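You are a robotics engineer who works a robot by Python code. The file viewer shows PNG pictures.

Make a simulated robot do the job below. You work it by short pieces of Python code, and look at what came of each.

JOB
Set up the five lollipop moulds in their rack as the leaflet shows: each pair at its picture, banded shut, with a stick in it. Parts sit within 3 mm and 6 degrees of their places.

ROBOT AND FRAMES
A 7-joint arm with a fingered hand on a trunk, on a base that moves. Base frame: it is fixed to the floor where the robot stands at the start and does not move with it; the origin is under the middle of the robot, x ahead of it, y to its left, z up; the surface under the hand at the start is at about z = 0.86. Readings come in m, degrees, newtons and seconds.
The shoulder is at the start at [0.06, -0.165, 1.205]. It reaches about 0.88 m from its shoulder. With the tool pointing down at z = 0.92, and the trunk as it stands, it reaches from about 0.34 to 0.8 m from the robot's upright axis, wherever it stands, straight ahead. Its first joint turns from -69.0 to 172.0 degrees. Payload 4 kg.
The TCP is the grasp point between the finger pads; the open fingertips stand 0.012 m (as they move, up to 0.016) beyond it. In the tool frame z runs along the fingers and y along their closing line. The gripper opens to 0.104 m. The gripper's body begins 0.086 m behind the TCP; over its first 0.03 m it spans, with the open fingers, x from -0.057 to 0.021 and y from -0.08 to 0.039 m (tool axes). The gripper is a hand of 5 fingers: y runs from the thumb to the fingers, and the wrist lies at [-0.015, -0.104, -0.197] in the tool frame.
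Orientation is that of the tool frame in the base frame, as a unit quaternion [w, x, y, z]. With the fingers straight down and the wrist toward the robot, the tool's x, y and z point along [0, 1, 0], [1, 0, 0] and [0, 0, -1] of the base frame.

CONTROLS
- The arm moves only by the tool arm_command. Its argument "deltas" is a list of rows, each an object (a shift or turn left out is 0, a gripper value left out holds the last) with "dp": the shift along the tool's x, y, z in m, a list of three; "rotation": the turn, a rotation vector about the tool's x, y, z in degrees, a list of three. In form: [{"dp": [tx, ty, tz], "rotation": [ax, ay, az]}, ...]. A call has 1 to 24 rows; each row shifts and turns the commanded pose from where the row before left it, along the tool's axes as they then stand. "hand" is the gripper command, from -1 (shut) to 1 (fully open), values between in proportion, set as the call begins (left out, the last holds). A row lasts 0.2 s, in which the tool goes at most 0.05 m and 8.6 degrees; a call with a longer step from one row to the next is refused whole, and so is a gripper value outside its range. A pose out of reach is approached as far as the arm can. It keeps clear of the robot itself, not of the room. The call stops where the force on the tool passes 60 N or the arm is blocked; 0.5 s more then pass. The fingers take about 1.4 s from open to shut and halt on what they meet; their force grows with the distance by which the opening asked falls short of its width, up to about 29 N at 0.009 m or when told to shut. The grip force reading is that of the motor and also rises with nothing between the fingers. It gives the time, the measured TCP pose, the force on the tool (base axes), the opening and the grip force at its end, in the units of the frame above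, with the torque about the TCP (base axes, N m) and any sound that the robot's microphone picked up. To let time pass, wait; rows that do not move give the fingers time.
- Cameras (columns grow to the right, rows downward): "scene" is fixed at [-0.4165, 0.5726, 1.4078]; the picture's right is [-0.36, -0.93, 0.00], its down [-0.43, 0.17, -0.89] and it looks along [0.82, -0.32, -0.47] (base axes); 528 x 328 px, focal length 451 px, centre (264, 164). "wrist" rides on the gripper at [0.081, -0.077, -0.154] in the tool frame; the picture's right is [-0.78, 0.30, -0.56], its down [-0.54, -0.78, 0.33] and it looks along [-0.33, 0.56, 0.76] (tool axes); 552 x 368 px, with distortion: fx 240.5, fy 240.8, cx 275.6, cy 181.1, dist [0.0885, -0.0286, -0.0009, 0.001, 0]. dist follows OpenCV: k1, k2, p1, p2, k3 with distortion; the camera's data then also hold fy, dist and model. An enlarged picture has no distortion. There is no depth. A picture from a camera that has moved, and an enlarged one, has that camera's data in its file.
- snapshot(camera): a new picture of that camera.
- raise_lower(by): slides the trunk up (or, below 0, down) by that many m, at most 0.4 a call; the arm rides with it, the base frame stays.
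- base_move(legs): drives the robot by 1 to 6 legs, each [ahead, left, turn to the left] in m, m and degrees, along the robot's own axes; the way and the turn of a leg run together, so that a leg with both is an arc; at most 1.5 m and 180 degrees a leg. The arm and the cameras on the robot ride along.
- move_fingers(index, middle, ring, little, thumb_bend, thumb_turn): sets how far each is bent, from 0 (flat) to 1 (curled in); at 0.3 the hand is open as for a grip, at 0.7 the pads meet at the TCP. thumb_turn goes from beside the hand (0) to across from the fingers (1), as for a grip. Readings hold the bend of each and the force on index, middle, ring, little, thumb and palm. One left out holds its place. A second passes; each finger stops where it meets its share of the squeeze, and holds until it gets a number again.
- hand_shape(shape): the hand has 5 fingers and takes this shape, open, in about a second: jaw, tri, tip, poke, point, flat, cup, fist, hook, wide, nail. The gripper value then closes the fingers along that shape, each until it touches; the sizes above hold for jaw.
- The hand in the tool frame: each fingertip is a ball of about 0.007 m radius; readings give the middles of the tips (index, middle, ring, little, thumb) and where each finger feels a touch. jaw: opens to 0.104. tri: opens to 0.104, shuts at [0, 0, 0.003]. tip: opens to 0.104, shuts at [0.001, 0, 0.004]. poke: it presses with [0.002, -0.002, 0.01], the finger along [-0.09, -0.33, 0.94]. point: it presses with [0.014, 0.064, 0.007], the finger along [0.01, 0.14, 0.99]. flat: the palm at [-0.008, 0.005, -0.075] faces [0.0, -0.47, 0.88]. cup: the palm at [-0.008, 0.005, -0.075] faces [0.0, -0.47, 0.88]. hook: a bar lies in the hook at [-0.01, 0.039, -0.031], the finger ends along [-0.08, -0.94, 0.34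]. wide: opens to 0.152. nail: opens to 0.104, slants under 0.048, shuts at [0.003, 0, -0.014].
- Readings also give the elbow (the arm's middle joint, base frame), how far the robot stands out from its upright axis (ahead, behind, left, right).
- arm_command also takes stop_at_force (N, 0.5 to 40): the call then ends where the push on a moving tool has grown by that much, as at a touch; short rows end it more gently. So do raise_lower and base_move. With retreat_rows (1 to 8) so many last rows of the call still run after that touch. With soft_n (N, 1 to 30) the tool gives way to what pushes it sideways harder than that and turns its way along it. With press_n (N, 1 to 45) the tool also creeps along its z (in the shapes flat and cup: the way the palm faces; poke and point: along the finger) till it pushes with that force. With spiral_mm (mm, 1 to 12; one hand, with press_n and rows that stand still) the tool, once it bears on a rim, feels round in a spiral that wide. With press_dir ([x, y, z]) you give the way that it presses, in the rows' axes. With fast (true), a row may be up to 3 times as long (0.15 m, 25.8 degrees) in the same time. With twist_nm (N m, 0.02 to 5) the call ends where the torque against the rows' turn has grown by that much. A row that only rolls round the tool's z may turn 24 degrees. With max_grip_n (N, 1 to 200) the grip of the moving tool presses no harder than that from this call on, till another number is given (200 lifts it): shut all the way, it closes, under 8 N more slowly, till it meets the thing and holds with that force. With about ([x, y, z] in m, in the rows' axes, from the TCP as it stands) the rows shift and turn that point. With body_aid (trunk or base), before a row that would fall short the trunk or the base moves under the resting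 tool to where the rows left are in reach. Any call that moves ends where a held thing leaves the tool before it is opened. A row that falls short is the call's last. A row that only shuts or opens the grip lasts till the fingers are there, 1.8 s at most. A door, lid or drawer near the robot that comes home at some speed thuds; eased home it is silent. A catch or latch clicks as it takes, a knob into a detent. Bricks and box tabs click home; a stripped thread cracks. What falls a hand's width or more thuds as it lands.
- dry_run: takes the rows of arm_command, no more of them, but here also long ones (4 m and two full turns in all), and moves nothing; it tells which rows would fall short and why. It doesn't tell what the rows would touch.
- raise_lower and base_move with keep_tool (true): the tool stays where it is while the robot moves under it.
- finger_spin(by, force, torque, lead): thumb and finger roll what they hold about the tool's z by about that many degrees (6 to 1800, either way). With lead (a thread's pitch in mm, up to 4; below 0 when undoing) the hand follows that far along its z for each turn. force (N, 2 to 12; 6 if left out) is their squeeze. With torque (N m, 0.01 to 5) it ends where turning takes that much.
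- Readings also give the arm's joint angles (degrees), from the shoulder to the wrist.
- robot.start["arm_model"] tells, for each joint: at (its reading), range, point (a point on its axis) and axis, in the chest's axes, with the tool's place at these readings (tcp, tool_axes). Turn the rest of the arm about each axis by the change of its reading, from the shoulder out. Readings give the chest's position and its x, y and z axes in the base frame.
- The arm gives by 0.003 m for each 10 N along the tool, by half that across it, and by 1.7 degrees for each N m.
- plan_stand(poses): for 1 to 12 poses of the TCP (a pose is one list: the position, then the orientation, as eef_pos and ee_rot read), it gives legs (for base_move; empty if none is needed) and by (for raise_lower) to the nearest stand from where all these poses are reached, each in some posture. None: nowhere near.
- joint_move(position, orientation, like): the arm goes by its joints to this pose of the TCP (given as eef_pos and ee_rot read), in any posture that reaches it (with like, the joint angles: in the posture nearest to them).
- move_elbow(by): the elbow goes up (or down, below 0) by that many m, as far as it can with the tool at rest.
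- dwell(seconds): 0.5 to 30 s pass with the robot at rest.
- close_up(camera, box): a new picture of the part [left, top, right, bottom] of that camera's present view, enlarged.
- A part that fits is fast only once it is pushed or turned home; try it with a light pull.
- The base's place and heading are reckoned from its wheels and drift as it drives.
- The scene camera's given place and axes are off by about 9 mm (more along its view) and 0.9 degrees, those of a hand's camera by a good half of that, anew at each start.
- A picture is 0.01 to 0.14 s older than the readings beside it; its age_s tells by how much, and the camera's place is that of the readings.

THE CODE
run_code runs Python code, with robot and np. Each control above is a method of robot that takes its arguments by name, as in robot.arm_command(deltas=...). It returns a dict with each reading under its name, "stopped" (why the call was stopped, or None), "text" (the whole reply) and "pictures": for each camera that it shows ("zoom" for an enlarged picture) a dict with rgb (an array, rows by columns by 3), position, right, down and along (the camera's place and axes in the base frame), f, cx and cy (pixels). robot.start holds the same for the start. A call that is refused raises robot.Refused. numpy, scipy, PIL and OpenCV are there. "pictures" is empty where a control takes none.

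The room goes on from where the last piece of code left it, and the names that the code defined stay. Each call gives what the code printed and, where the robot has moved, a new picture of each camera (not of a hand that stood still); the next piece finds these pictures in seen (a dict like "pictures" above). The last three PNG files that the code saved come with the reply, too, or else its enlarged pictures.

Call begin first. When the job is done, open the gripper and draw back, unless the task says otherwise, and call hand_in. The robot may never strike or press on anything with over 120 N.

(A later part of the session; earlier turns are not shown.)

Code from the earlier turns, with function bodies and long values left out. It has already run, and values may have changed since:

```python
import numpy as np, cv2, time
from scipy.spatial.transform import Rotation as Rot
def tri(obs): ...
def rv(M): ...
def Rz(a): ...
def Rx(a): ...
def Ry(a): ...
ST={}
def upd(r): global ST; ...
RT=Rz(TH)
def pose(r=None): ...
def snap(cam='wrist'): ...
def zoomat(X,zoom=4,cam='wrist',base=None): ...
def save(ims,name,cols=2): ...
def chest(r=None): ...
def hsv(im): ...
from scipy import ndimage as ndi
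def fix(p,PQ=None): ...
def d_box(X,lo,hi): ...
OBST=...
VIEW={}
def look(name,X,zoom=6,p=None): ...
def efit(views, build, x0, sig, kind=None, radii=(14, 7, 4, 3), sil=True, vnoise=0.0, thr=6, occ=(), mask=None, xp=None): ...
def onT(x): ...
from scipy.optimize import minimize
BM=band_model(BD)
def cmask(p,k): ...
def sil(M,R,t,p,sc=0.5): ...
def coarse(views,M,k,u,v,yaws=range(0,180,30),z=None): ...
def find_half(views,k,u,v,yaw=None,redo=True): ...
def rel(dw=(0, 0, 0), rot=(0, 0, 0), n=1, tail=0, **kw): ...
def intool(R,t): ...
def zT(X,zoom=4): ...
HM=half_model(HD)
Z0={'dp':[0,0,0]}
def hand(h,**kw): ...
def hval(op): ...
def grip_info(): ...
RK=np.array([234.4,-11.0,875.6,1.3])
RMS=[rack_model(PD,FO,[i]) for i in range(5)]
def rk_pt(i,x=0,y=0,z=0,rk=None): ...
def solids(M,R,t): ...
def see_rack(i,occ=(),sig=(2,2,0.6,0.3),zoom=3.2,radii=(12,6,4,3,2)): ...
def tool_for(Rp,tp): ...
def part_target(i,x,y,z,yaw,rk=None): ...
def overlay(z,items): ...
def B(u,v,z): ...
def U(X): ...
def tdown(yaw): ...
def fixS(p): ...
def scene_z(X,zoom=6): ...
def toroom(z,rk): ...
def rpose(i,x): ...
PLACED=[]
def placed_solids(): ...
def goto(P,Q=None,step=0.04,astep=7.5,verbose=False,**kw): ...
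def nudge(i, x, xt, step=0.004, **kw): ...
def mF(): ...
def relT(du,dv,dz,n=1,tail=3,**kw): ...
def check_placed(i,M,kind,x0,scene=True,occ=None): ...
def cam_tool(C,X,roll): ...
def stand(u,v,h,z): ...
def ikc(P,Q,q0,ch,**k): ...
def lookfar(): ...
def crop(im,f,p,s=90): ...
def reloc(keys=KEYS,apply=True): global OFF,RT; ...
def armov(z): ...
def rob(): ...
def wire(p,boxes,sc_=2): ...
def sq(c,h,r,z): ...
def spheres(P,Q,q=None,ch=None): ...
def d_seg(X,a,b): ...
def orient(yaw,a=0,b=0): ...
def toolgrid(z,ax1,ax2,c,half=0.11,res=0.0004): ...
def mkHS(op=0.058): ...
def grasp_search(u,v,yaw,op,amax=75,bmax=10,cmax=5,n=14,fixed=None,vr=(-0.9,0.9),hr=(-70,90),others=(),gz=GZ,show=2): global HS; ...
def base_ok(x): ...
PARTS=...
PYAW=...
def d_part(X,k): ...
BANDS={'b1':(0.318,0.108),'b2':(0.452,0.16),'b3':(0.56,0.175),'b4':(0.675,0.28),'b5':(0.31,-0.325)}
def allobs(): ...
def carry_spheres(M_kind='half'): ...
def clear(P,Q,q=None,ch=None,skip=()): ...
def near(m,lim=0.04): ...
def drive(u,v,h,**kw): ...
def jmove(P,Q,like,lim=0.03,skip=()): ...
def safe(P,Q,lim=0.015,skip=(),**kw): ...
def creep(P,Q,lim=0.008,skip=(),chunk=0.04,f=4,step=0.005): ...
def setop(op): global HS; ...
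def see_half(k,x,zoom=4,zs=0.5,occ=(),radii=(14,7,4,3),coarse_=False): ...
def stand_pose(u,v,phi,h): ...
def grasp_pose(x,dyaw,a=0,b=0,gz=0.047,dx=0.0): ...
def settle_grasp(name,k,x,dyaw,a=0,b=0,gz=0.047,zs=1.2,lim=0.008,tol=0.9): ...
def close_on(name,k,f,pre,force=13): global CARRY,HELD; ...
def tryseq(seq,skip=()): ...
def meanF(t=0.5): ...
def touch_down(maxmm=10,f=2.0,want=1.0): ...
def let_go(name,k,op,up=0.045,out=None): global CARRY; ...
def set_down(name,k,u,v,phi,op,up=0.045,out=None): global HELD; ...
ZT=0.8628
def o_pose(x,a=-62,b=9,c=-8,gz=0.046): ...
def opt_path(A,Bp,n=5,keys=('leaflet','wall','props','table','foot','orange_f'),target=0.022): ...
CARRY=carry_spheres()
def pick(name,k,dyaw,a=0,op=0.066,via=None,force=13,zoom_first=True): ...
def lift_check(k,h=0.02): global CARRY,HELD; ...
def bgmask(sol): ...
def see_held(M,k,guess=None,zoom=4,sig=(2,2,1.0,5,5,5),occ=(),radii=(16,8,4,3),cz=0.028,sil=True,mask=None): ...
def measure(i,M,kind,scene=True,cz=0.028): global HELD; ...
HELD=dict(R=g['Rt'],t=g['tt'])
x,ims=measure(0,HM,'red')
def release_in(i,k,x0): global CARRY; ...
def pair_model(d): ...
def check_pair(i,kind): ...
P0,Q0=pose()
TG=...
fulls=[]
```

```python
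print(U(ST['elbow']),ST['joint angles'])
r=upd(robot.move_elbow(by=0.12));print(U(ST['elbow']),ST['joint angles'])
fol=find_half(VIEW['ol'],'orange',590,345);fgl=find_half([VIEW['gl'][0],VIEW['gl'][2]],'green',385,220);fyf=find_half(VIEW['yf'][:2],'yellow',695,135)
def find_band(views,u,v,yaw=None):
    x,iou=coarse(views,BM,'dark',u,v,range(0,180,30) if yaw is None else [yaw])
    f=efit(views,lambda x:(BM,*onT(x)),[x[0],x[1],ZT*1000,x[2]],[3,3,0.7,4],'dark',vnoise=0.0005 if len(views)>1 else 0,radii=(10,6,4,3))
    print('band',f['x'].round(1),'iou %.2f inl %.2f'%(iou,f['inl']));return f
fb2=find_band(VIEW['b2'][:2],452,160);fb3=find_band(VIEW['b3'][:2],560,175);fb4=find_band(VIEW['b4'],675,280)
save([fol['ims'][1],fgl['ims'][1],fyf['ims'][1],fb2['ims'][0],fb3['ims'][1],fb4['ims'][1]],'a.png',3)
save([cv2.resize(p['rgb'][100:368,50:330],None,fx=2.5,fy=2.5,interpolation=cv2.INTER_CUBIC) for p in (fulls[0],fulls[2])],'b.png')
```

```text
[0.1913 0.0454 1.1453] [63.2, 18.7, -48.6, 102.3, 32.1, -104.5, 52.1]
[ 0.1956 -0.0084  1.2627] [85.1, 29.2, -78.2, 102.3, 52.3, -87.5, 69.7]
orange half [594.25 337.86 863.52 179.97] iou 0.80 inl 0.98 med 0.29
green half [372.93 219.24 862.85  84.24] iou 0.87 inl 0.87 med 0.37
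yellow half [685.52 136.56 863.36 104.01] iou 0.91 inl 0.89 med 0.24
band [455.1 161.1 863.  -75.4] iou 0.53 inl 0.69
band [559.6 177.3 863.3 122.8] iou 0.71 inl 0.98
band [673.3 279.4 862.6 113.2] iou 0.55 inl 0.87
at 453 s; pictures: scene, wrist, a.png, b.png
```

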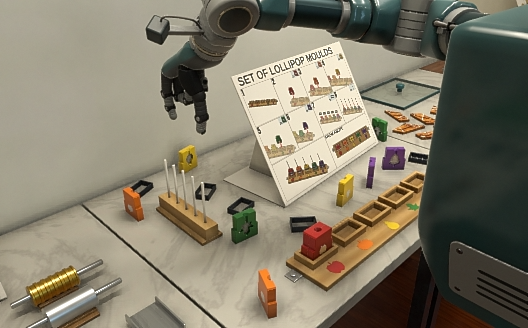

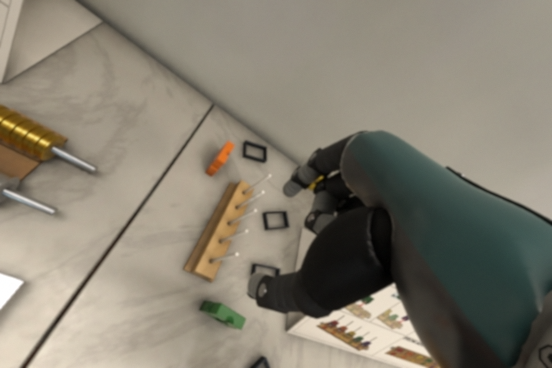

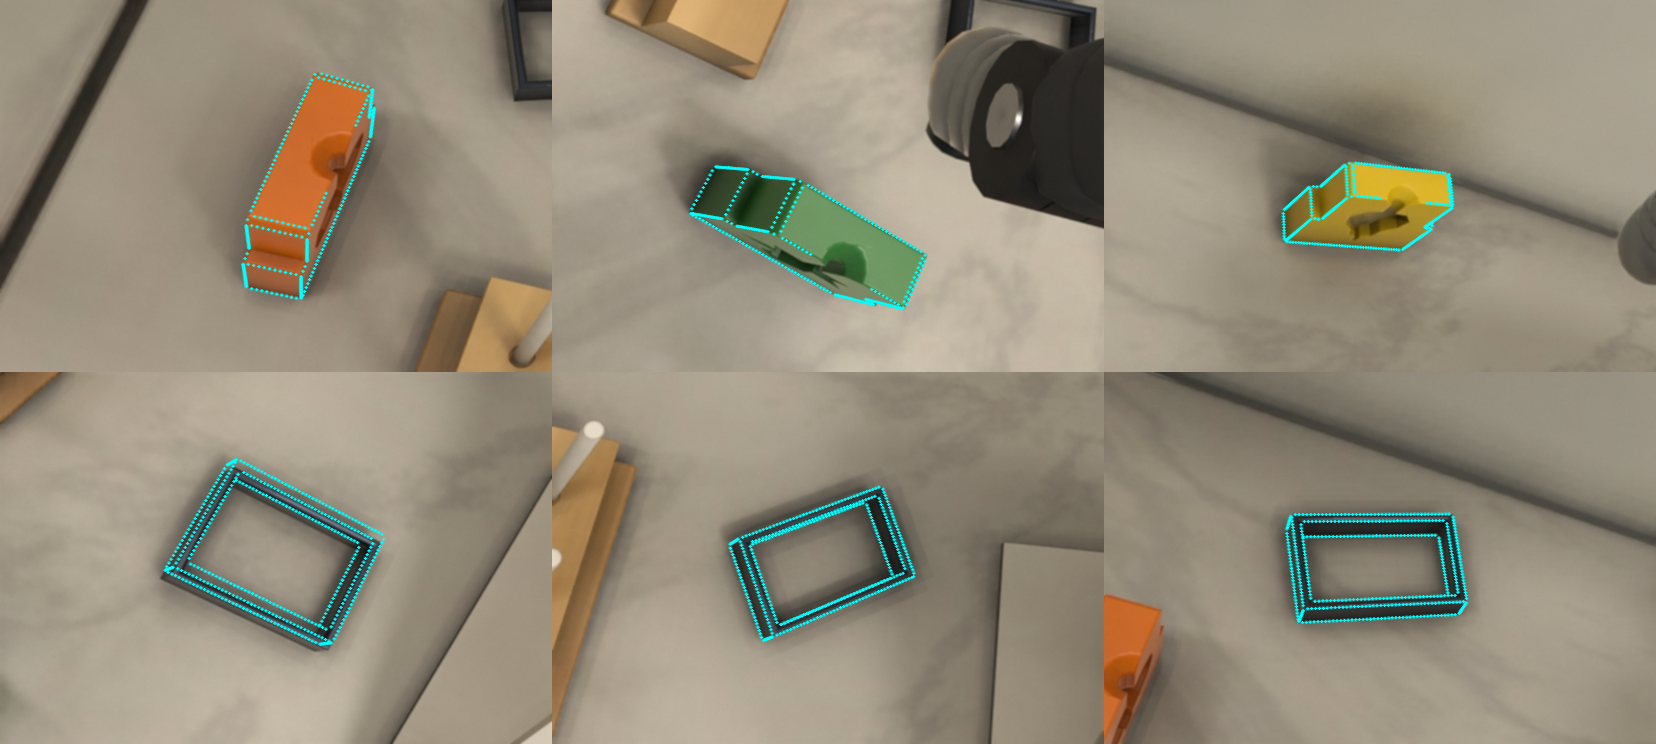

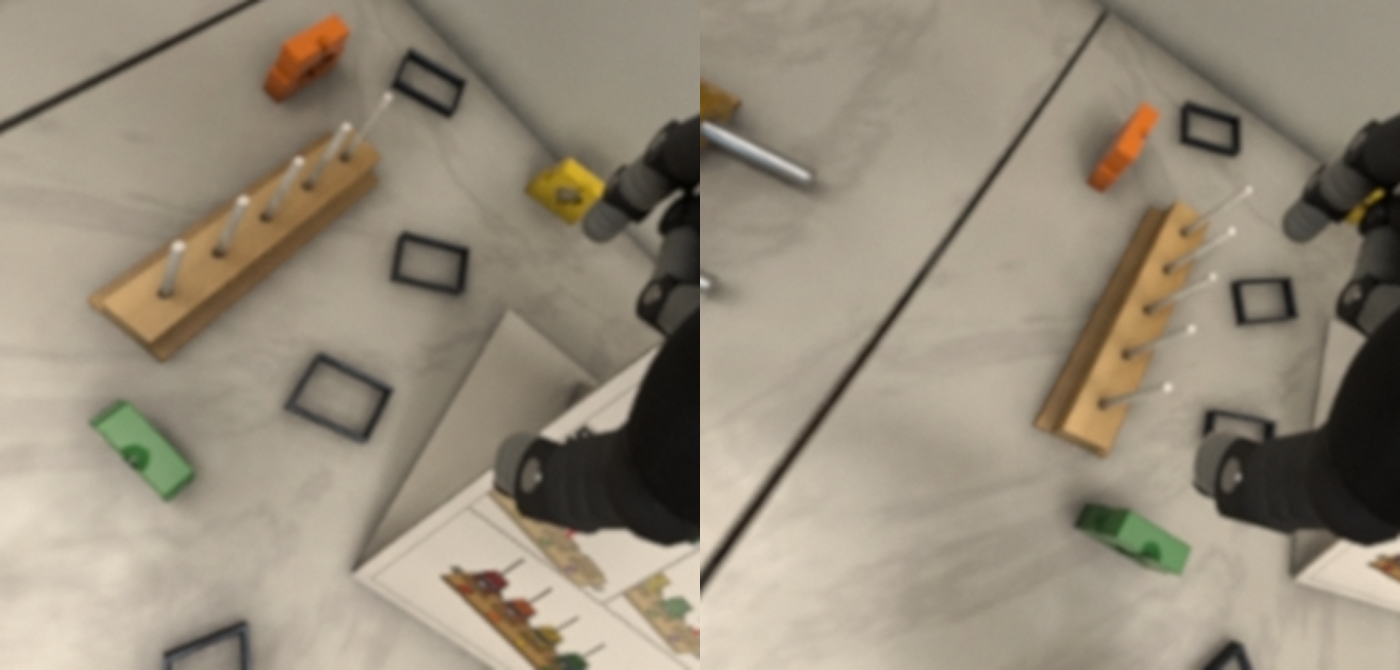

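```python
def px(a,off=0): return ((a[0]-off+0.5)/2.5-0.5+50,(a[1]+0.5)/2.5-0.5+100)
STK=[]
for a,b in zip([(177,246),(243,201),(299,162),(346,128),(388,96)],[(1168,387),(1192,329),(1213,277),(1232,231),(1249,190)]):
    X,e=tri([(fulls[0],px(a)),(fulls[2],px(b,700))]);STK.append(U(X));print(U(X),np.round(e,4))
for a,b in zip([(166,294),(219,253),(266,217),(308,186),(345,157)],[(1103,405),(1127,356),(1149,310),(1168,270),(1186,232)]):
    X,e=tri([(fulls[0],px(a)),(fulls[2],px(b,700))]);print('hole',U(X),np.round(e,4))
PARTS.update(orange_l=(0.5942,0.3379),green_l=(0.3729,0.2192),yellow_f=(0.6855,0.1366));PYAW.update(orange_l=180,green_l=84.2,yellow_f=104)
BANDS.update(b2=(0.454,0.161),b3=(0.5596,0.1773),b4=(0.6733,0.2794));BYAW=dict(b1=50.1,b2=104.6,b3=122.8,b4=113.2,b5=20)
STK={j:s for j,s in enumerate(STK)}
def d_sticks(X):
    d=d_box(X,[0.405,0.245,0.86],[0.6,0.297,0.9])
    for s in STK.values(): d=np.minimum(d,d_seg(X,[s[0],s[1],0.88],s)-0.004)
    return d
OBST['sticks']=d_sticks
print(tryseq([(B(0.3,0.25,1.08),tdown(90)),grasp_pose([210.5,309.5,0,155.1],0,gz=0.13),grasp_pose([210.5,309.5,0,155.1],0)],skip=('orange_s',)))
```

```text
[0.4278 0.2725 0.9872] [0.0001 0.0001]
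[0.4597 0.272  0.9864] [0.0001 0.0001]
[0.4921 0.2717 0.9855] [0.0001 0.0001]
[0.5237 0.2716 0.9859] [0.0003 0.0003]
[0.555  0.2719 0.9872] [0.0003 0.0003]
hole [0.4284 0.2716 0.8959] [0. 0.]
hole [0.4598 0.2717 0.8984] [0.0002 0.0002]
hole [0.4918 0.2718 0.8999] [0.0002 0.0002]
hole [0.5237 0.2714 0.8996] [0.0001 0.0001]
hole [0.5554 0.2715 0.9013] [0.0004 0.0004]
[0.3  0.25 1.08] True [ 76.  49. -72. 107. 104. -69. -36.] {}
[0.211 0.31  0.996] True [ 70.  30. -80. 101. 110. -90. -85.] {}
[0.211 0.31  0.913] True [ 63.  29. -84.  95. 103. -85. -92.] {}
None
at 453 s; pictures: none, as the robot has not moved
```

```python
def approach(i,k,xt,z=21):
    global HELD
    yaw=90 if xt>0 else -90
    safe(*tool_for(*part_target(i,xt,0,78,yaw)),lim=0.01)
    g=see_held(HM,k);HELD=dict(R=g['Rt'],t=g['tt'])
    safe(*tool_for(*part_target(i,xt,0,z,yaw)),step=0.008,skip=('~mould%d'%i,'mould%d'%i,'~rack'),lim=0.004,stop_at_force=3)
    x,ims=measure(i,HM,k,SCENE);save(ims,'a.png');return x
def line_up(i,k,x,xt,tolx=0.7,toly=0.7):
    for it in range(4):
        nudge(i,x,xt,step=0.0015,stop_at_force=3);x,ims=measure(i,HM,k,SCENE)
        if abs(x[0]-xt[0])<tolx and abs(x[1]-xt[1])<toly and abs(x[3]-xt[3])<0.9: break
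    save(ims,'a.png');return x
def seat(i,k,x,xt):
    r=nudge(i,x,[xt[0],xt[1],7,xt[3],0,0],step=0.0012,stop_at_force=3);F=meanF();print(' F',F.round(2))
    x,ims=measure(i,HM,k,SCENE);save(ims,'a.png')
    if r['stopped'] or x[2]>9.5: raise RuntimeError('not in')
    nudge(i,x,[xt[0],xt[1],2.5,xt[3],0,0],step=0.0015,stop_at_force=3)
    F=touch_down(6);x,ims=measure(i,HM,k,SCENE);save(ims,'a.png')
    if F[2]<0.8 or abs(x[2])>1.5: raise RuntimeError('not seated')
    return x
SCENE=True
safe(B(0.3,0.25,1.08),tdown(90))
g=pick('orange_s','orange',0)
safe(B(0.22,0.2,1.02),tdown(120))
x=approach(1,'orange',6.7)
```

```text
seen [211.6 311.4 862.8 155. ] inl 0.99
 crept to [0.2124 0.3112 0.9146] q [62.4, 28.0, -82.9, 95.1, 102.1, -85.9, -91.3] {}
 seen [212.8 311.1 864.2 154.9] inl 0.99
 err tool mm [-0.  -0.5  0.4]
 open 0.041 grip 12.9 ff [11.9, 0.0, 0.0, 0.0, 12.0, 0.1] tips [[0.5, 26.9, 4.7], [-9.2, -3.3, -52.2], [-0.3, -27.7, 3.5]] F [0.2, -0.6, 0.0]
 touch [[-0.0005, 0.023, 0.0044], None, None, None, [-0.0002, -0.0231, 0.0037]]
 held: change [-0.3  0.4  0.1  0.3  0.2 -0.2] foot in tool [-0.1 -0.3 50.5] inl 0.84
 held: change [ 0.   0.  -0.1 -0.1 -0.1  0.3] foot in tool [-0.1 -0.1 50.3] inl 0.85
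 open 0.0405 grip 13.3 ff [12.1, 0.0, 0.0, 0.0, 12.1, 0.0] tips [[0.5, 26.9, 4.7], [-9.3, -2.6, -58.4], [-0.3, -27.7, 3.5]] F [0.4, 0.3, -0.9]
STOPPED stopped in row 5: the held thing left the tool; the commanded pose is now the measured one
at [0.2176 0.2405 1.013 ] err mm [-2.4 40.5 -7. ] deg 12.68 F [0.8, -0.5, 0.1] q [67.2, 46.5, -73.9, 109.5, 110.4, -83.0, -73.0]
 held: change [-0.8 -1.9  0.2  1.5 -1.   0.8] foot in tool [-1.8 -3.5 50.5] inl 0.02
 held: change [-0.1 -0.  -0.   0.  -0.2  0.2] foot in tool [-2.  -3.5 50.5] inl 0.01
 rack off [-0.49  1.35 -0.46  0.06] inl 0.90 med 0.23
 wrist only [ 3.85 -1.33 22.55 89.44 -0.12  0.07] both [ 3.87 -1.56 22.78 89.84 -0.14  0.14] inl 0.06
at 475 s; pictures: scene, wrist, a.png
```

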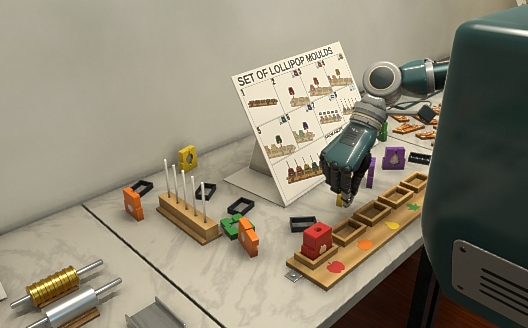

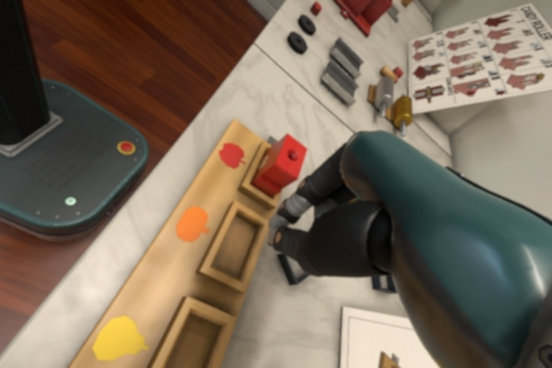

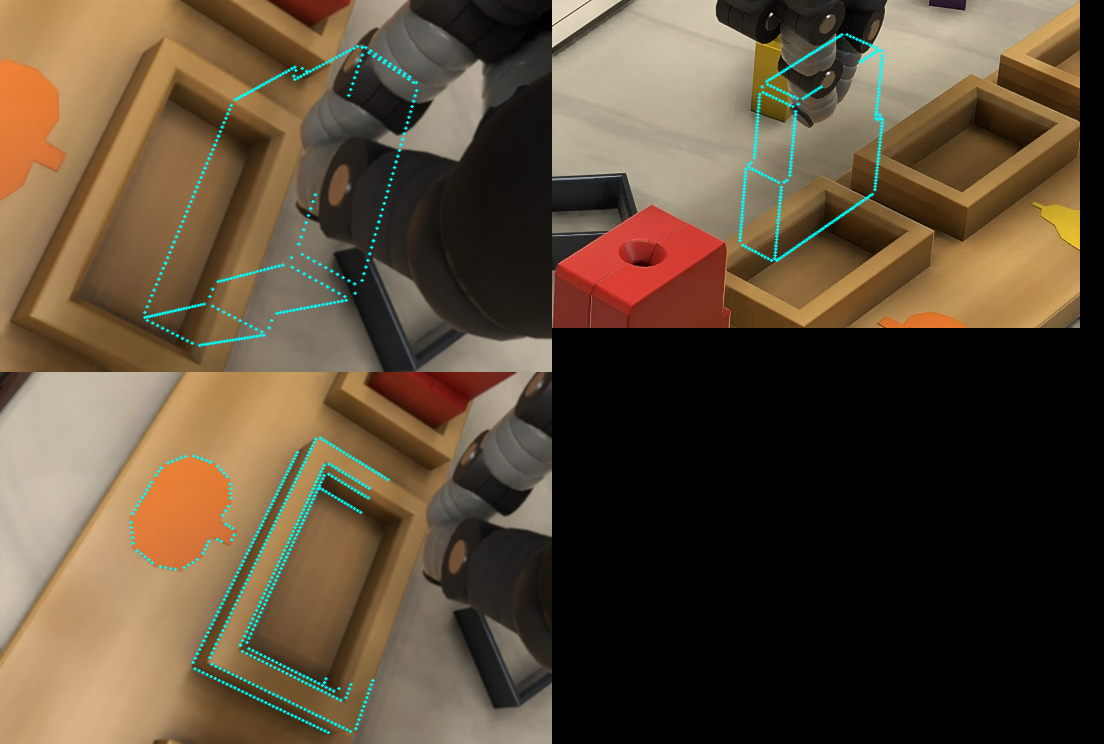

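```python
print(ST['text'])
CARRY=None
_goto=goto
def goto(P,Q=None,**kw):
    r=_goto(P,Q,**kw)
    if r['stopped'] and 'as much as was asked' not in r['stopped']: raise RuntimeError(r['stopped'])
    return r
P0,Q0=pose();goto(np.r_[P0[:2],1.05],Q0);setop(0.066)
zs=scene_z(B(0.34,0.23,0.885),5)
safe(B(0.33,0.12,1.05),tdown(45))
p=fix(snap());z1=fix(zoomat(B(0.34,0.23,0.88),2.5,base=p))
save([zs,z1],'a.png')
```

```text
time_s: 475.4
eef_pos: [0.1907, 0.1742, 0.9483]
ee_rot: [-0.011, -0.21, 0.978, 0.012]
ft_force: [-0.1, 0.3, -0.8]
torque: [0.01, 0.0, -0.02]
opening: 0.0
grasp_force: 12.6
shape: tip
bend: [0.7, 1.0, 1.0, 1.0, 0.7, 1.0]
finger forces: [0.1, 0.1, 0.1, 0.0, 0.1, 0.0]
fingertips: [[0.0028, 0.0053, 0.0038], [-0.0078, -0.0033, -0.0591], [-0.0249, -0.0035, -0.0663], [-0.0369, -0.0062, -0.0697], [-0.0013, -0.004, 0.0032]]
joint angles: [53.2, 73.4, -71.2, 107.2, 112.9, -61.1, -71.8]
elbow: [0.0607, -0.1621, 1.2224]
joints allow a turn about the tool's z of: [190.0, -140.0]
trunk travel left (down, up): [-0.779, 0.131]
robot x, y, heading: [-0.2678, 0.2254, 21.9]
stands out: [0.478, 0.24, 0.24, 0.56]
chest position: [-0.2652, 0.225, 1.2847]
chest axes: [[0.9251, 0.3796, -0.0017], [-0.3796, 0.9251, 0.0035], [0.0029, -0.0026, 1.0]]
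at 480 s; pictures: scene, wrist, a.png
```

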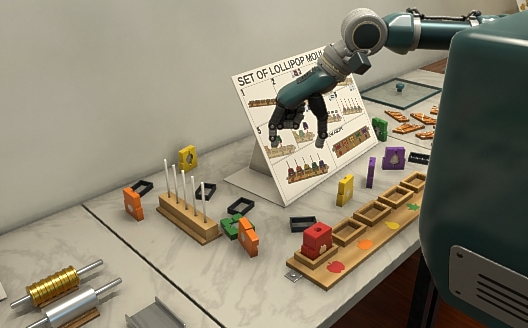

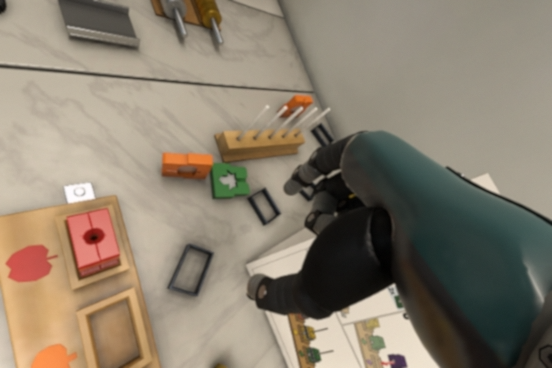

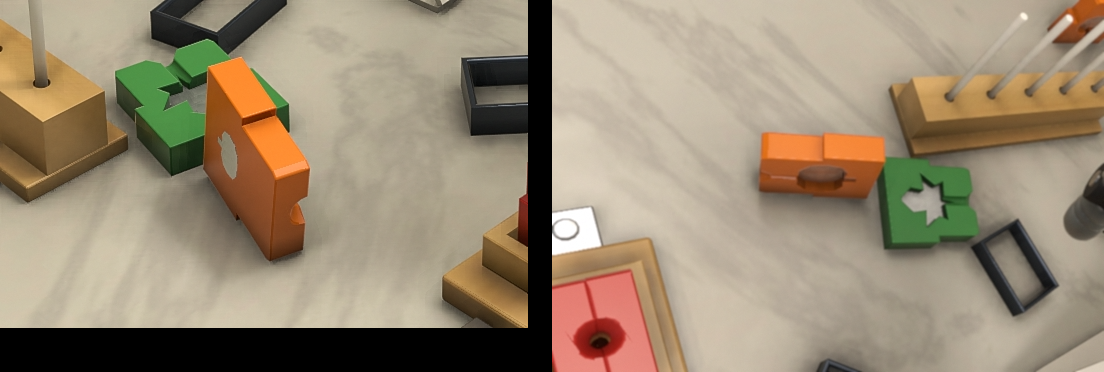

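```python
del PARTS['green_l']
PARTS['orange_x']=(0.34,0.245);PYAW['orange_x']=0
safe(B(0.25,0.0,1.03),tdown(90));setop(0.024)
Q=tdown(91.3)
safe(rk_pt(2,0,0,50),Q)
goto(rk_pt(2,3,0,13),Q,step=0.005,stop_at_force=3)
rows=[]
for j in range(9):
    rel(RT@[0.001,0,0],tail=3);F=mF();T=np.array(ST['fingertips'])
    print(j,(U(ST['eef_pos'])[0]*1000).round(1),F.round(2),ST['finger forces'],(T[[0,4],0]*1000).round(1),ST.get('touch'))
    if abs(F[0])>4: break
rel(RT@[-0.006,0,0]);goto(rk_pt(2,0,0,80),Q)
```

```text
at [ 0.2332 -0.0119  0.9215] err mm [-1.2 -0.9 -4.1] deg 0.36 F [0.9, 0.9, 0.6] q [55.3, 79.1, -77.1, 97.1, 120.3, -63.7, -88.5]
0 238.2 [0.03 0.86 0.5 ] [0.0, 0.1, 0.0, 0.0, 1.0, 0.1] [0.1 0.6] [None, None, None, None, [0.0042, -0.0275, 0.0067]]
1 239.5 [-0.32  0.55  0.53] [0.0, 0.1, 0.1, 0.1, 1.4, 0.0] [ 0.1 -0.5] [None, None, None, None, [0.0038, -0.028, 0.0057]]
2 239.7 [-0.31  0.94  0.91] [0.0, 0.0, 0.0, 0.0, 2.3, 0.1] [ 0.1 -1.8] [None, None, None, None, [0.0031, -0.0277, 0.0058]]
3 240.5 [-0.38  1.63  0.82] [0.1, 0.1, 0.0, 0.0, 1.7, 0.0] [0.1 0. ] [None, None, None, None, [0.003, -0.0275, 0.0053]]
4 242.0 [-0.61  2.26  1.62] [0.0, 0.0, 0.0, 0.1, 2.8, 0.0] [0.1 1. ] [None, None, None, None, [0.0044, -0.0273, 0.0051]]
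5 243.4 [-1.6   2.59  2.11] [0.1, 0.0, 0.0, 0.0, 3.1, 0.0] [0.1 1. ] [None, None, None, None, [0.0045, -0.0281, 0.0056]]
6 243.6 [-1.66  1.5   1.26] [0.7, 0.0, 0.0, 0.1, 1.1, 0.0] [1.5 1.5] [[-0.0048, 0.0153, 0.007], None, None, None, [-0.005, -0.0151, 0.0058]]
7 243.6 [-2.84  2.27  1.47] [1.3, 0.0, 0.1, 0.1, 3.8, 0.1] [-0.1  0. ] [[-0.0058, 0.0195, 0.008], None, None, None, [0.0009, -0.0269, 0.0063]]
8 244.1 [-4.6   2.31  2.68] [2.2, 0.1, 0.0, 0.1, 4.2, 0.0] [-0.1  1.4] [[-0.0047, 0.02, 0.009], None, None, None, [0.0006, -0.025, 0.0067]]
at 497 s; pictures: scene, wrist
```

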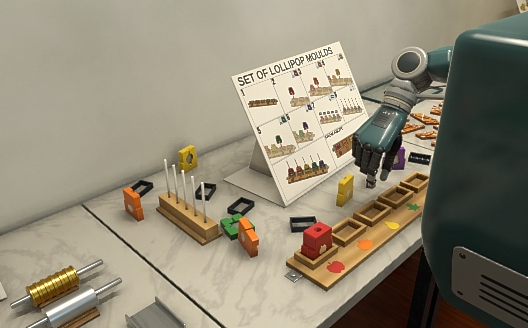

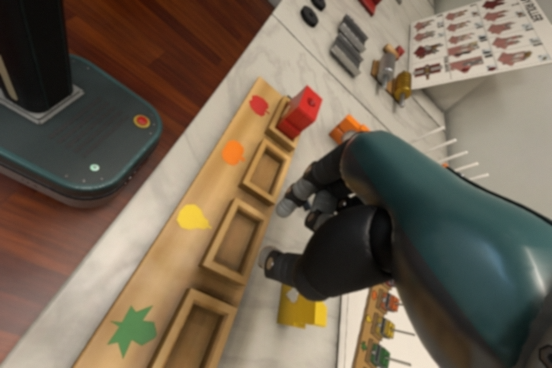

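```python
setop(0.066)
safe(B(0.26,0.05,1.05),tdown(80))
V1=[];V2=[];V3=[]
for (u,v,z,yaw) in [(0.33,0.14,1.03,40),(0.36,0.17,1.05,0)]:
    safe(B(u,v,z),tdown(yaw));p=fix(snap())
    V1.append(fix(zoomat(B(0.335,0.245,0.89),4,base=p)));V2.append(fix(zoomat(B(0.405,0.21,0.87),4,base=p)));V3.append(fix(zoomat(B(0.455,0.16,0.87),4,base=p)))
V1.append(scene_z(B(0.335,0.245,0.89)));V2.append(scene_z(B(0.405,0.21,0.87)))
CEN=np.array([0,0,0.029])
def free_pose(R0):
    def b(x):
        R=RT@Rz(x[3])@Ry(x[4])@Rx(x[5])@R0;return HM,R,B(*(x[:3]/1000))-R@CEN
    return b
def coarse6(views,k,b,x0,idx):
    ms=[]
    for p in views:
        m=ndi.binary_fill_holes(ndi.binary_closing(cmask(p,k),iterations=3));H,W=m.shape;ms.append(cv2.resize(m.astype(np.float32),(W//2,H//2),interpolation=cv2.INTER_AREA))
    def cost(y):
        x=np.array(x0,float);x[idx]=y;M,R,t=b(x);c=0
        for p,m in zip(views,ms):
            s=sil(M,R,t,p);i=(s*m).sum();c-=i/(s.sum()+m.sum()-i+1e-6)
        return c/len(views)
    y0=np.array(x0,float)[idx];r=minimize(cost,y0,method='Nelder-Mead',options=dict(initial_simplex=np.vstack([y0,y0+np.eye(len(idx))*8]),xatol=0.2,fatol=1e-3,maxfev=400))
    x=np.array(x0,float);x[idx]=r.x;print('iou',-r.fun);return x
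Ro=np.array([[0,0,-1],[0,-1,0],[-1,0,0.]]).T   # part x down, cavity to -v, top to -u
Ro[:,0]=np.cross(Ro[:,1],Ro[:,2]);bo=free_pose(Ro)
x=coarse6(V1,'orange',bo,[335,245,888,0,-9,0],[0,1,3]);fo_=efit(V1,bo,x,[3,3,2,4,3,2],'orange',vnoise=0.0005);print(fo_['x'],fo_['inl'])
Rg=np.array([[0,0,0],[0,0,1],[1,0,0.]]).T;Rg[:,0]=np.cross(Rg[:,1],Rg[:,2]);bg=free_pose(Rg)
x=coarse6(V2,'green',bg,[405,210,869.7,0,0,0],[0,1,3]);fg_=efit(V2,bg,x,[3,3,1,4,1,1],'green',vnoise=0.0005);print(fg_['x'],fg_['inl'])
fb2=find_band(V3,455,161,104)
save(fo_['ims']+fg_['ims']+fb2['ims'],'a.png',3)
```

```text
at [0.2625 0.0532 1.0508] err mm [2.5 3.2 0.8] deg 0.59 F [-0.3, 0.3, -0.5] q [66.8, 78.9, -69.3, 109.0, 115.5, -67.3, -56.7]
iou 0.6041300492558974
[338.4806 237.648  891.9216 -15.4567  -8.9521  -0.0011] 0.9016620498614959
iou 0.7724067581323837
[405.7873 211.4665 870.9275 -11.3588   0.5799   0.2897] 0.8171355498721228
band [453.2 159.2 863.2 104.8] iou 0.28 inl 0.88
at 502 s; pictures: scene, wrist, a.png
```

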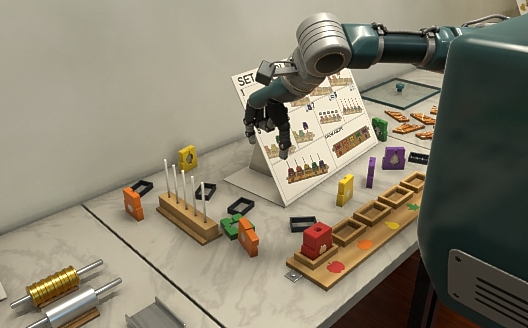

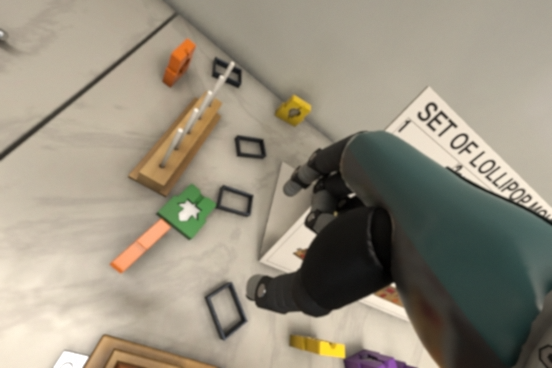

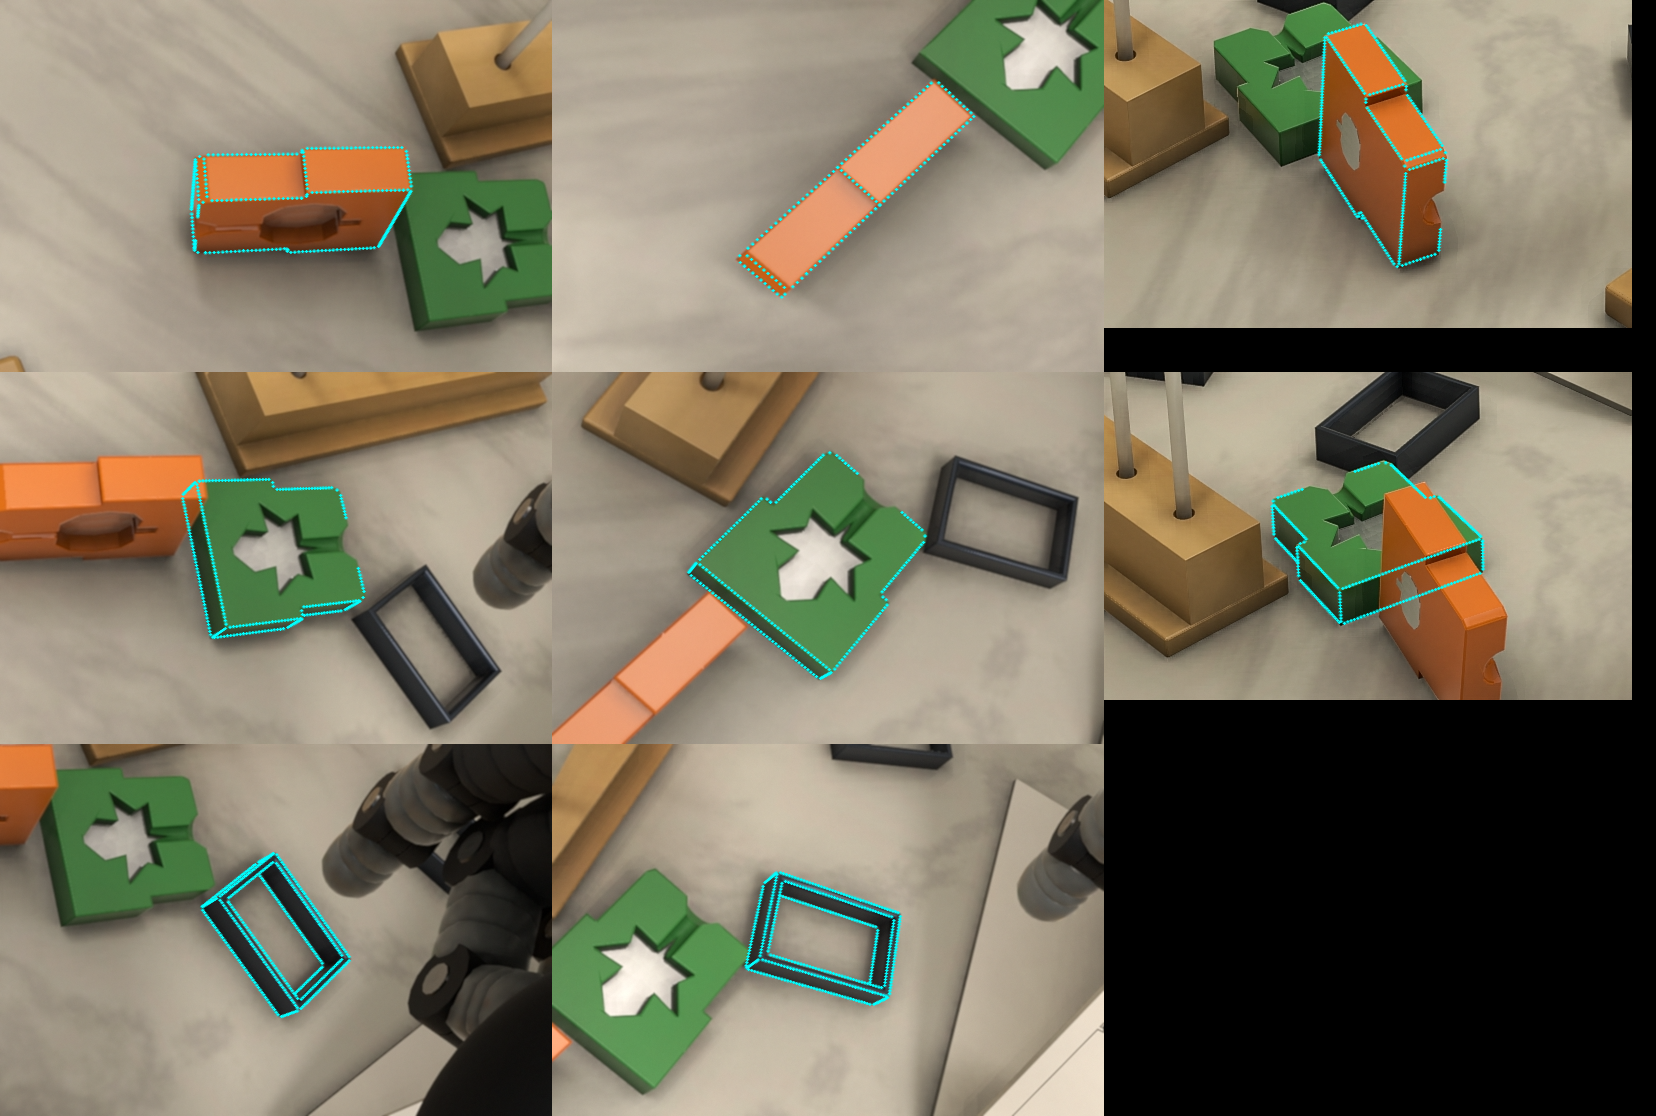

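```python
PARTS.pop('orange_x',None);BANDS['b2']=(0.4532,0.1592)
LY={'orange_x':(U(fo_['t']),RT.T@fo_['R']),'green_x':(U(fg_['t']),RT.T@fg_['R'])}
def ly_obs(k): return lambda X:np.minimum(d_box((X-LY[k][0])@LY[k][1],[-0.027,-0.007,0],[0.027,0.007,0.03]),d_box((X-LY[k][0])@LY[k][1],[-0.023,-0.007,0],[0.023,0.007,0.058]))
for k in LY: OBST[k]=ly_obs(k)
HS=mkHS(0.034)
def ox_pose(R,t,a):
    yaw=np.degrees(np.arctan2(*(-(RT.T@R)[:,1])[[1,0]]));Q=orient(yaw,a);return t+R@[0,0,0.045]-Q@[0,0,0.003],Q
for a in(-30,-40,-50):
    P,Q=ox_pose(fo_['R'],fo_['t'],a);print(a)
    tryseq([(B(0.3,0.22,1.05),Q),(P-Q[:,2]*0.05,Q),(P,Q)])
    Rt,tt=Q.T@fo_['R'],Q.T@(fo_['t']-P)
    for phi in(45,20):
        R,t=onT([230,320,ZT*1000,phi]);Q2=R@Rt.T;P2=t-Q2@tt
        for ch in (chest(),stand(-0.35,0.3,0,1.28)):
            q,ok=ikc(P2,Q2,[40,30,-60,100,0,-50,100],ch);print('   set',phi,ok,q.round(0),near(clear(P2,Q2,q,ch,skip=('orange_x',)),0.035))
```

```text
-30
[0.3  0.22 1.05] True [ 77.  62. -85. 133.  53. -50.  -4.] {}
[0.298 0.249 0.935] True [ 61.  54. -90. 125.  29. -45.   5.] {'orange_x': 0.021}
[0.322 0.242 0.892] True [ 59.  52. -92. 116.  27. -38.   3.] {'table': 0.018, 'orange_x': 0.005, 'mould0': 0.026}
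   set 45 True [-11.  28. -52. 122. -60. -54. 151.] {'table': 0.01, 'rack': 0.006}
   set 45 True [ 10.  19. -43. 100. -40. -43. 142.] {'table': 0.01, 'rack': 0.006}
   set 20 True [ -9.  13. -58. 113. -73. -80. 156.] {'table': 0.01}
   set 20 True [ 10.   5. -46.  93. -58. -69. 153.] {'table': 0.01}
-40
[0.3  0.22 1.05] True [ 76.  62. -89. 137.  35. -51.   3.] {}
[0.29  0.251 0.93 ] True [ 58.  53. -94. 129.   8. -49.  13.] {'orange_x': 0.02, 'mould0': 0.024}
[0.321 0.242 0.892] True [ 56.  52. -94. 119.   6. -41.  14.] {'table': 0.018, 'rack': 0.027, 'orange_x': 0.004, 'mould0': 0.018}
   set 45 True [ -4.  30. -57. 126. -47. -66. 139.] {'table': 0.021, 'rack': 0.016}
   set 45 True [ 16.  21. -49. 103. -27. -56. 132.] {'table': 0.021, 'rack': 0.016}
   set 20 True [ -4.  13. -61. 117. -62. -90. 145.] {'table': 0.021}
   set 20 True [ 15.   5. -48.  95. -47. -78. 142.] {'table': 0.021}
-50
[0.3  0.22 1.05] True [ 74.  62. -94. 141.  16. -54.  10.] {}
[0.284 0.253 0.923] True [ 55.  52. -99. 129. -12. -54.  20.] {'rack': 0.027, 'orange_x': 0.021, 'mould0': 0.019}
[0.321 0.242 0.891] True [ 54.  50. -99. 120. -13. -46.  22.] {'table': 0.018, 'rack': 0.021, 'orange_x': 0.002, 'mould0': 0.013}
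   set 45 True [  4.  29. -61. 128. -36. -79. 129.] {'table': 0.033, 'rack': 0.029}
   set 45 True [ 22.  21. -52. 104. -18. -67. 123.] {'table': 0.033, 'rack': 0.029}
   set 20 True [   2.   12.  -62.  119.  -52. -100.  136.] {'table': 0.033}
   set 20 True [ 21.   6. -50.  96. -36. -87. 134.] {'table': 0.033}
at 502 s; pictures: none, as the robot has not moved
```

```python
setop(0.034)
P,Q=ox_pose(fo_['R'],fo_['t'],-40)
safe(B(0.3,0.22,1.05),Q);safe(P-Q[:,2]*0.05+[0,0,0.01],Q,step=0.02)
def see_free(k,b,x,sig=(2,2,1,3,1,1),zoom=4):
    z=zT(B(*(x[:3]/1000)),zoom);f=efit([z],b,x,sig,k,radii=(12,6,4,3));f['z']=z;print(' seen',f['x'].round(1),'inl %.2f'%f['inl']);return f
f=see_free('orange',bo,fo_['x']);P,Q=ox_pose(f['R'],f['t'],-40)
creep(P,Q,skip=('orange_x',),chunk=0.03,f=3)
for it in range(2):
    f=see_free('orange',bo,f['x']);P,Q=ox_pose(f['R'],f['t'],-40);e=pose()[1].T@(P-pose()[0])*1000;print(e.round(1))
    if np.linalg.norm(e)<1.2:break
    goto(P,Q,stop_at_force=3)
save(f['ims'],'a.png')
```

```text
seen [336.2 241.1 890.7 -15.4  -9.   -0.2] inl 0.56
 crept to [0.3196 0.2447 0.8892] q [54.8, 50.9, -93.6, 119.1, 5.2, -42.0, 13.7] {'table': 0.015, 'rack': 0.024, 'mould0': 0.018}
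 seen [335.4 239.7 888.3 -14.9  -9.5   0.6] inl 0.56
[ 1.7 -0.7  0.2]
 seen [338.3 240.3 889.8 -14.6  -9.5   0.2] inl 0.50
[-1.  -0.1  0.6]
at 512 s; pictures: scene, wrist, a.png
```

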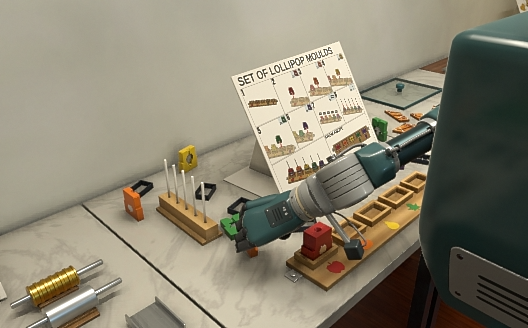

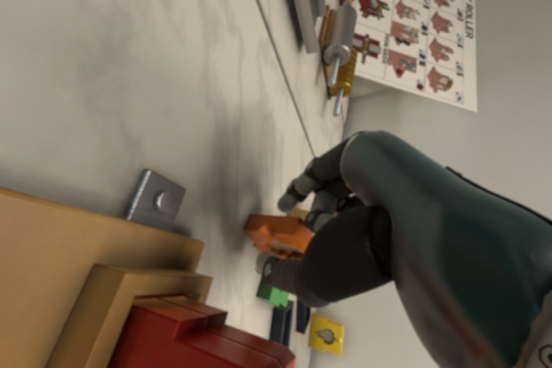

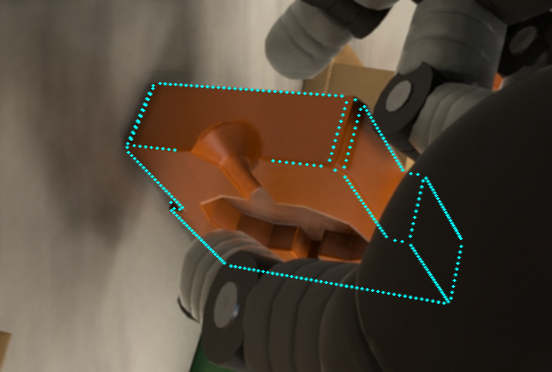

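```python
R0,t0=intool(f['R'],f['t'])
hand(hval(0.022));hand(-1,max_grip_n=7);hand(-1,max_grip_n=15);grip_info();print(ST['touch'])
del OBST['orange_x'];HELD=dict(R=R0,t=t0)
rel(RT@[-0.002,0,0.03],n=8,stop_at_force=4);grip_info()
def see_held2(k,sig=(2,2,2,5,8,5),radii=(14,7,4,3),M=None,cz=0.029):
    global HELD
    M=M or HM;R0,t0=HELD['R'],HELD['t'];P,Q=pose();C=P+Q@(t0+R0@[0,0,cz])
    def b(x):
        dR=Rot.from_rotvec(np.radians(x[3:6])).as_matrix();return M,Q@dR@R0,P+Q@(dR@t0+x[:3]/1000)
    f=efit([zT(C,3.5),scene_z(C)],b,np.zeros(6),sig,k,radii=radii,vnoise=0.0006);R,t=intool(f['R'],f['t'])
    print(' held2: change',f['x'].round(1),'foot in tool',(t*1000).round(1),'inl %.2f'%f['inl']);HELD=dict(R=R,t=t);save(f['ims'],'a.png');return f
g=see_held2('orange');CARRY=carry_spheres()
```

```text
open 0.0079 grip 14.8 ff [10.8, 0.1, 0.1, 0.1, 13.0, 0.1] tips [[14.4, 4.7, 3.3], [-8.8, -3.6, -57.4], [-5.1, -6.0, -0.2]] F [-0.5, 0.5, -0.4]
[[0.0099, 0.0029, 0.0019], None, None, None, [-0.0016, -0.0048, 0.0011]]
 open 0.0052 grip 15.5 ff [13.0, 0.0, 0.0, 0.1, 15.1, 0.0] tips [[6.3, 2.9, 2.7], [-7.0, -3.0, -57.7], [-12.2, -9.0, -0.2]] F [0.3, -0.1, -0.9]
 held2: change [-0.8  0.5 -0.3 -0.1  4.5  0.4] foot in tool [-38.3   0.5  29.3] inl 0.07
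at 518 s; pictures: scene, wrist, a.png
```

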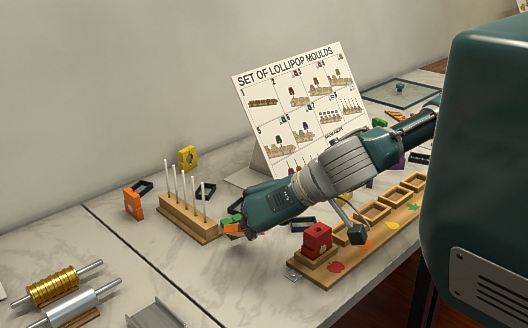

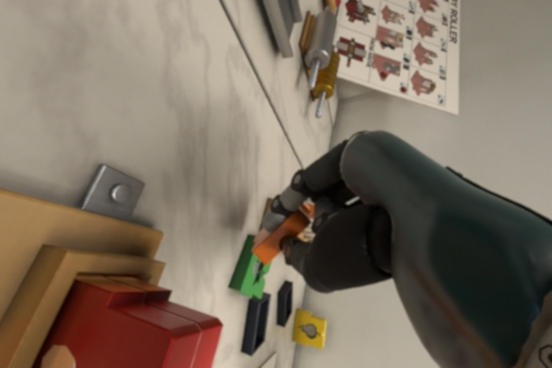

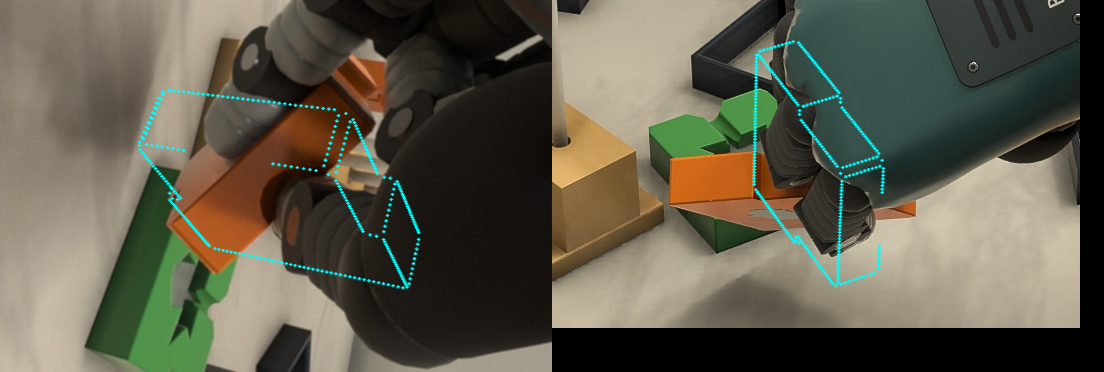

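```python
grip_info();print(ST['touch'])
P,Q=pose();vs=[zT(P+Q@[0,0,0.005],3),scene_z(P+Q@[-0.01,0,0.01],5)]
def omask(p):
    h=hsv(p['rgb']).astype(int);return (h[...,0]>=4)&(h[...,0]<15)&(h[...,1]>105)&(h[...,2]>70)
ms=[]
for p in vs:
    m=omask(p);h=hsv(p['rgb']);ig=~m&((h[...,2]<110)|((h[...,0]>70)&(h[...,0]<105)));H,W=m.shape
    f_=lambda a:cv2.resize(a.astype(np.float32),(W//2,H//2),interpolation=cv2.INTER_AREA);ms.append((f_(m),1-f_(ig)))
GP=np.array([0,0,0.045])
def bb(x):
    R=Q@Rot.from_rotvec(np.radians(x[3:6])).as_matrix()@R0;return HM,R,P+Q@(x[:3]/1000)-R@GP
def cost(x):
    M,R,t=bb(x);c=0
    for p,(m,w) in zip(vs,ms):
        s=sil(M,R,t,p)*w;i=(s*m).sum();c-=i/(s.sum()+m.sum()-i+1e-6)
    return c/2+1e-4*np.sum((x[:3]-[-3,-3,1])**2)
out=[]
for rz in(-75,-55,-35):
  for ry in(-25,0,25):
    x0=np.r_[-3,-3,1,np.degrees(rv(Rz(rz)@Ry(ry)))];r=minimize(cost,x0,method='Nelder-Mead',options=dict(initial_simplex=np.vstack([x0,x0+np.diag([3,3,3,12,12,12.])]),maxfev=500,xatol=0.2,fatol=1e-3));out.append((r.fun,r.x))
out.sort(key=lambda o:o[0]);print([(round(o[0],2),o[1].round(0)) for o in out[:3]])
f=efit(vs,bb,out[0][1],[2,2,2,4,4,4],None,radii=(8,5,3),sil=False,vnoise=0.0005);print(f['x'],f['inl']);save(f['ims'],'a.png')
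print(RT.T@f['R'],U(f['t']),[U(s)[:,2].min() for s in solids(HM,f['R'],f['t'])])
```

```text
open 0.0052 grip 15.5 ff [13.0, 0.0, 0.0, 0.1, 15.1, 0.0] tips [[6.3, 2.9, 2.7], [-7.0, -3.0, -57.7], [-12.2, -9.0, -0.2]] F [0.3, -0.1, -0.9]
[[0.0025, 0.001, 0.0023], None, None, None, [-0.0089, -0.0071, 0.0004]]
[(np.float64(-0.83), array([ -3.,  -0.,  -1.,  17.,   6., -66.])), (np.float64(-0.83), array([ -3.,  -0.,  -1.,  18.,   6., -66.])), (np.float64(-0.83), array([ -3.,  -0.,  -1.,  17.,   6., -66.]))]
[ -3.3305  -0.705   -2.3229  15.4884   7.2684 -67.3678] 0.48735632183908045
[[ 0.1406  0.506  -0.851 ]
 [-0.7525 -0.5039 -0.424 ]
 [-0.6434  0.7     0.3099]] [0.3559 0.2615 0.9094] [np.float64(0.8873731086865086), np.float64(0.8902888544233251)]
at 518 s; pictures: a.png
```

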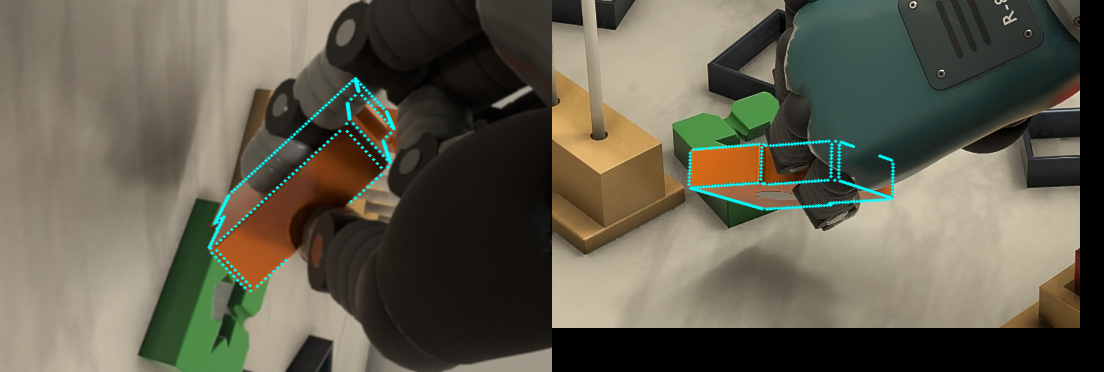

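```python
for fN in(12,10,8,6.5):
    upd(robot.arm_command(deltas=[Z0]*3,hand=-1.0,max_grip_n=fN));print(fN,ST['stopped']);grip_info()
    if ST['stopped']: break
P,Q=pose();save([zT(P+Q@[0,0,0.005],3),scene_z(P+Q@[-0.01,0,0.01],5)],'a.png')
```

```text
12 None
 open 0.003 grip 12.4 ff [18.8, 0.0, 0.0, 0.0, 21.1, 0.1] tips [[3.4, 2.2, 2.4], [-7.0, -3.0, -57.7], [-15.0, -8.3, 0.2]] F [-0.7, 0.3, -0.9]
10 None
 open 0.0026 grip 10.3 ff [15.7, 0.0, 0.0, 0.0, 18.5, 0.0] tips [[4.5, 3.0, 3.1], [-7.0, -3.0, -57.7], [-13.7, -7.7, -0.3]] F [0.0, 0.0, -0.1]
8 None
 open 0.004 grip 8.5 ff [12.9, 0.0, 0.0, 0.0, 14.8, 0.0] tips [[2.0, 4.6, 2.8], [-7.0, -3.0, -57.7], [-11.2, -12.1, 2.7]] F [0.3, 0.6, -0.4]
6.5 None
 open 0.0047 grip 6.8 ff [8.7, 0.0, 0.0, 0.1, 10.3, 0.1] tips [[2.1, 5.0, 3.2], [-7.0, -3.0, -57.7], [-9.8, -13.2, 1.5]] F [1.0, -0.1, -0.1]
at 521 s; pictures: scene, wrist, a.png
```

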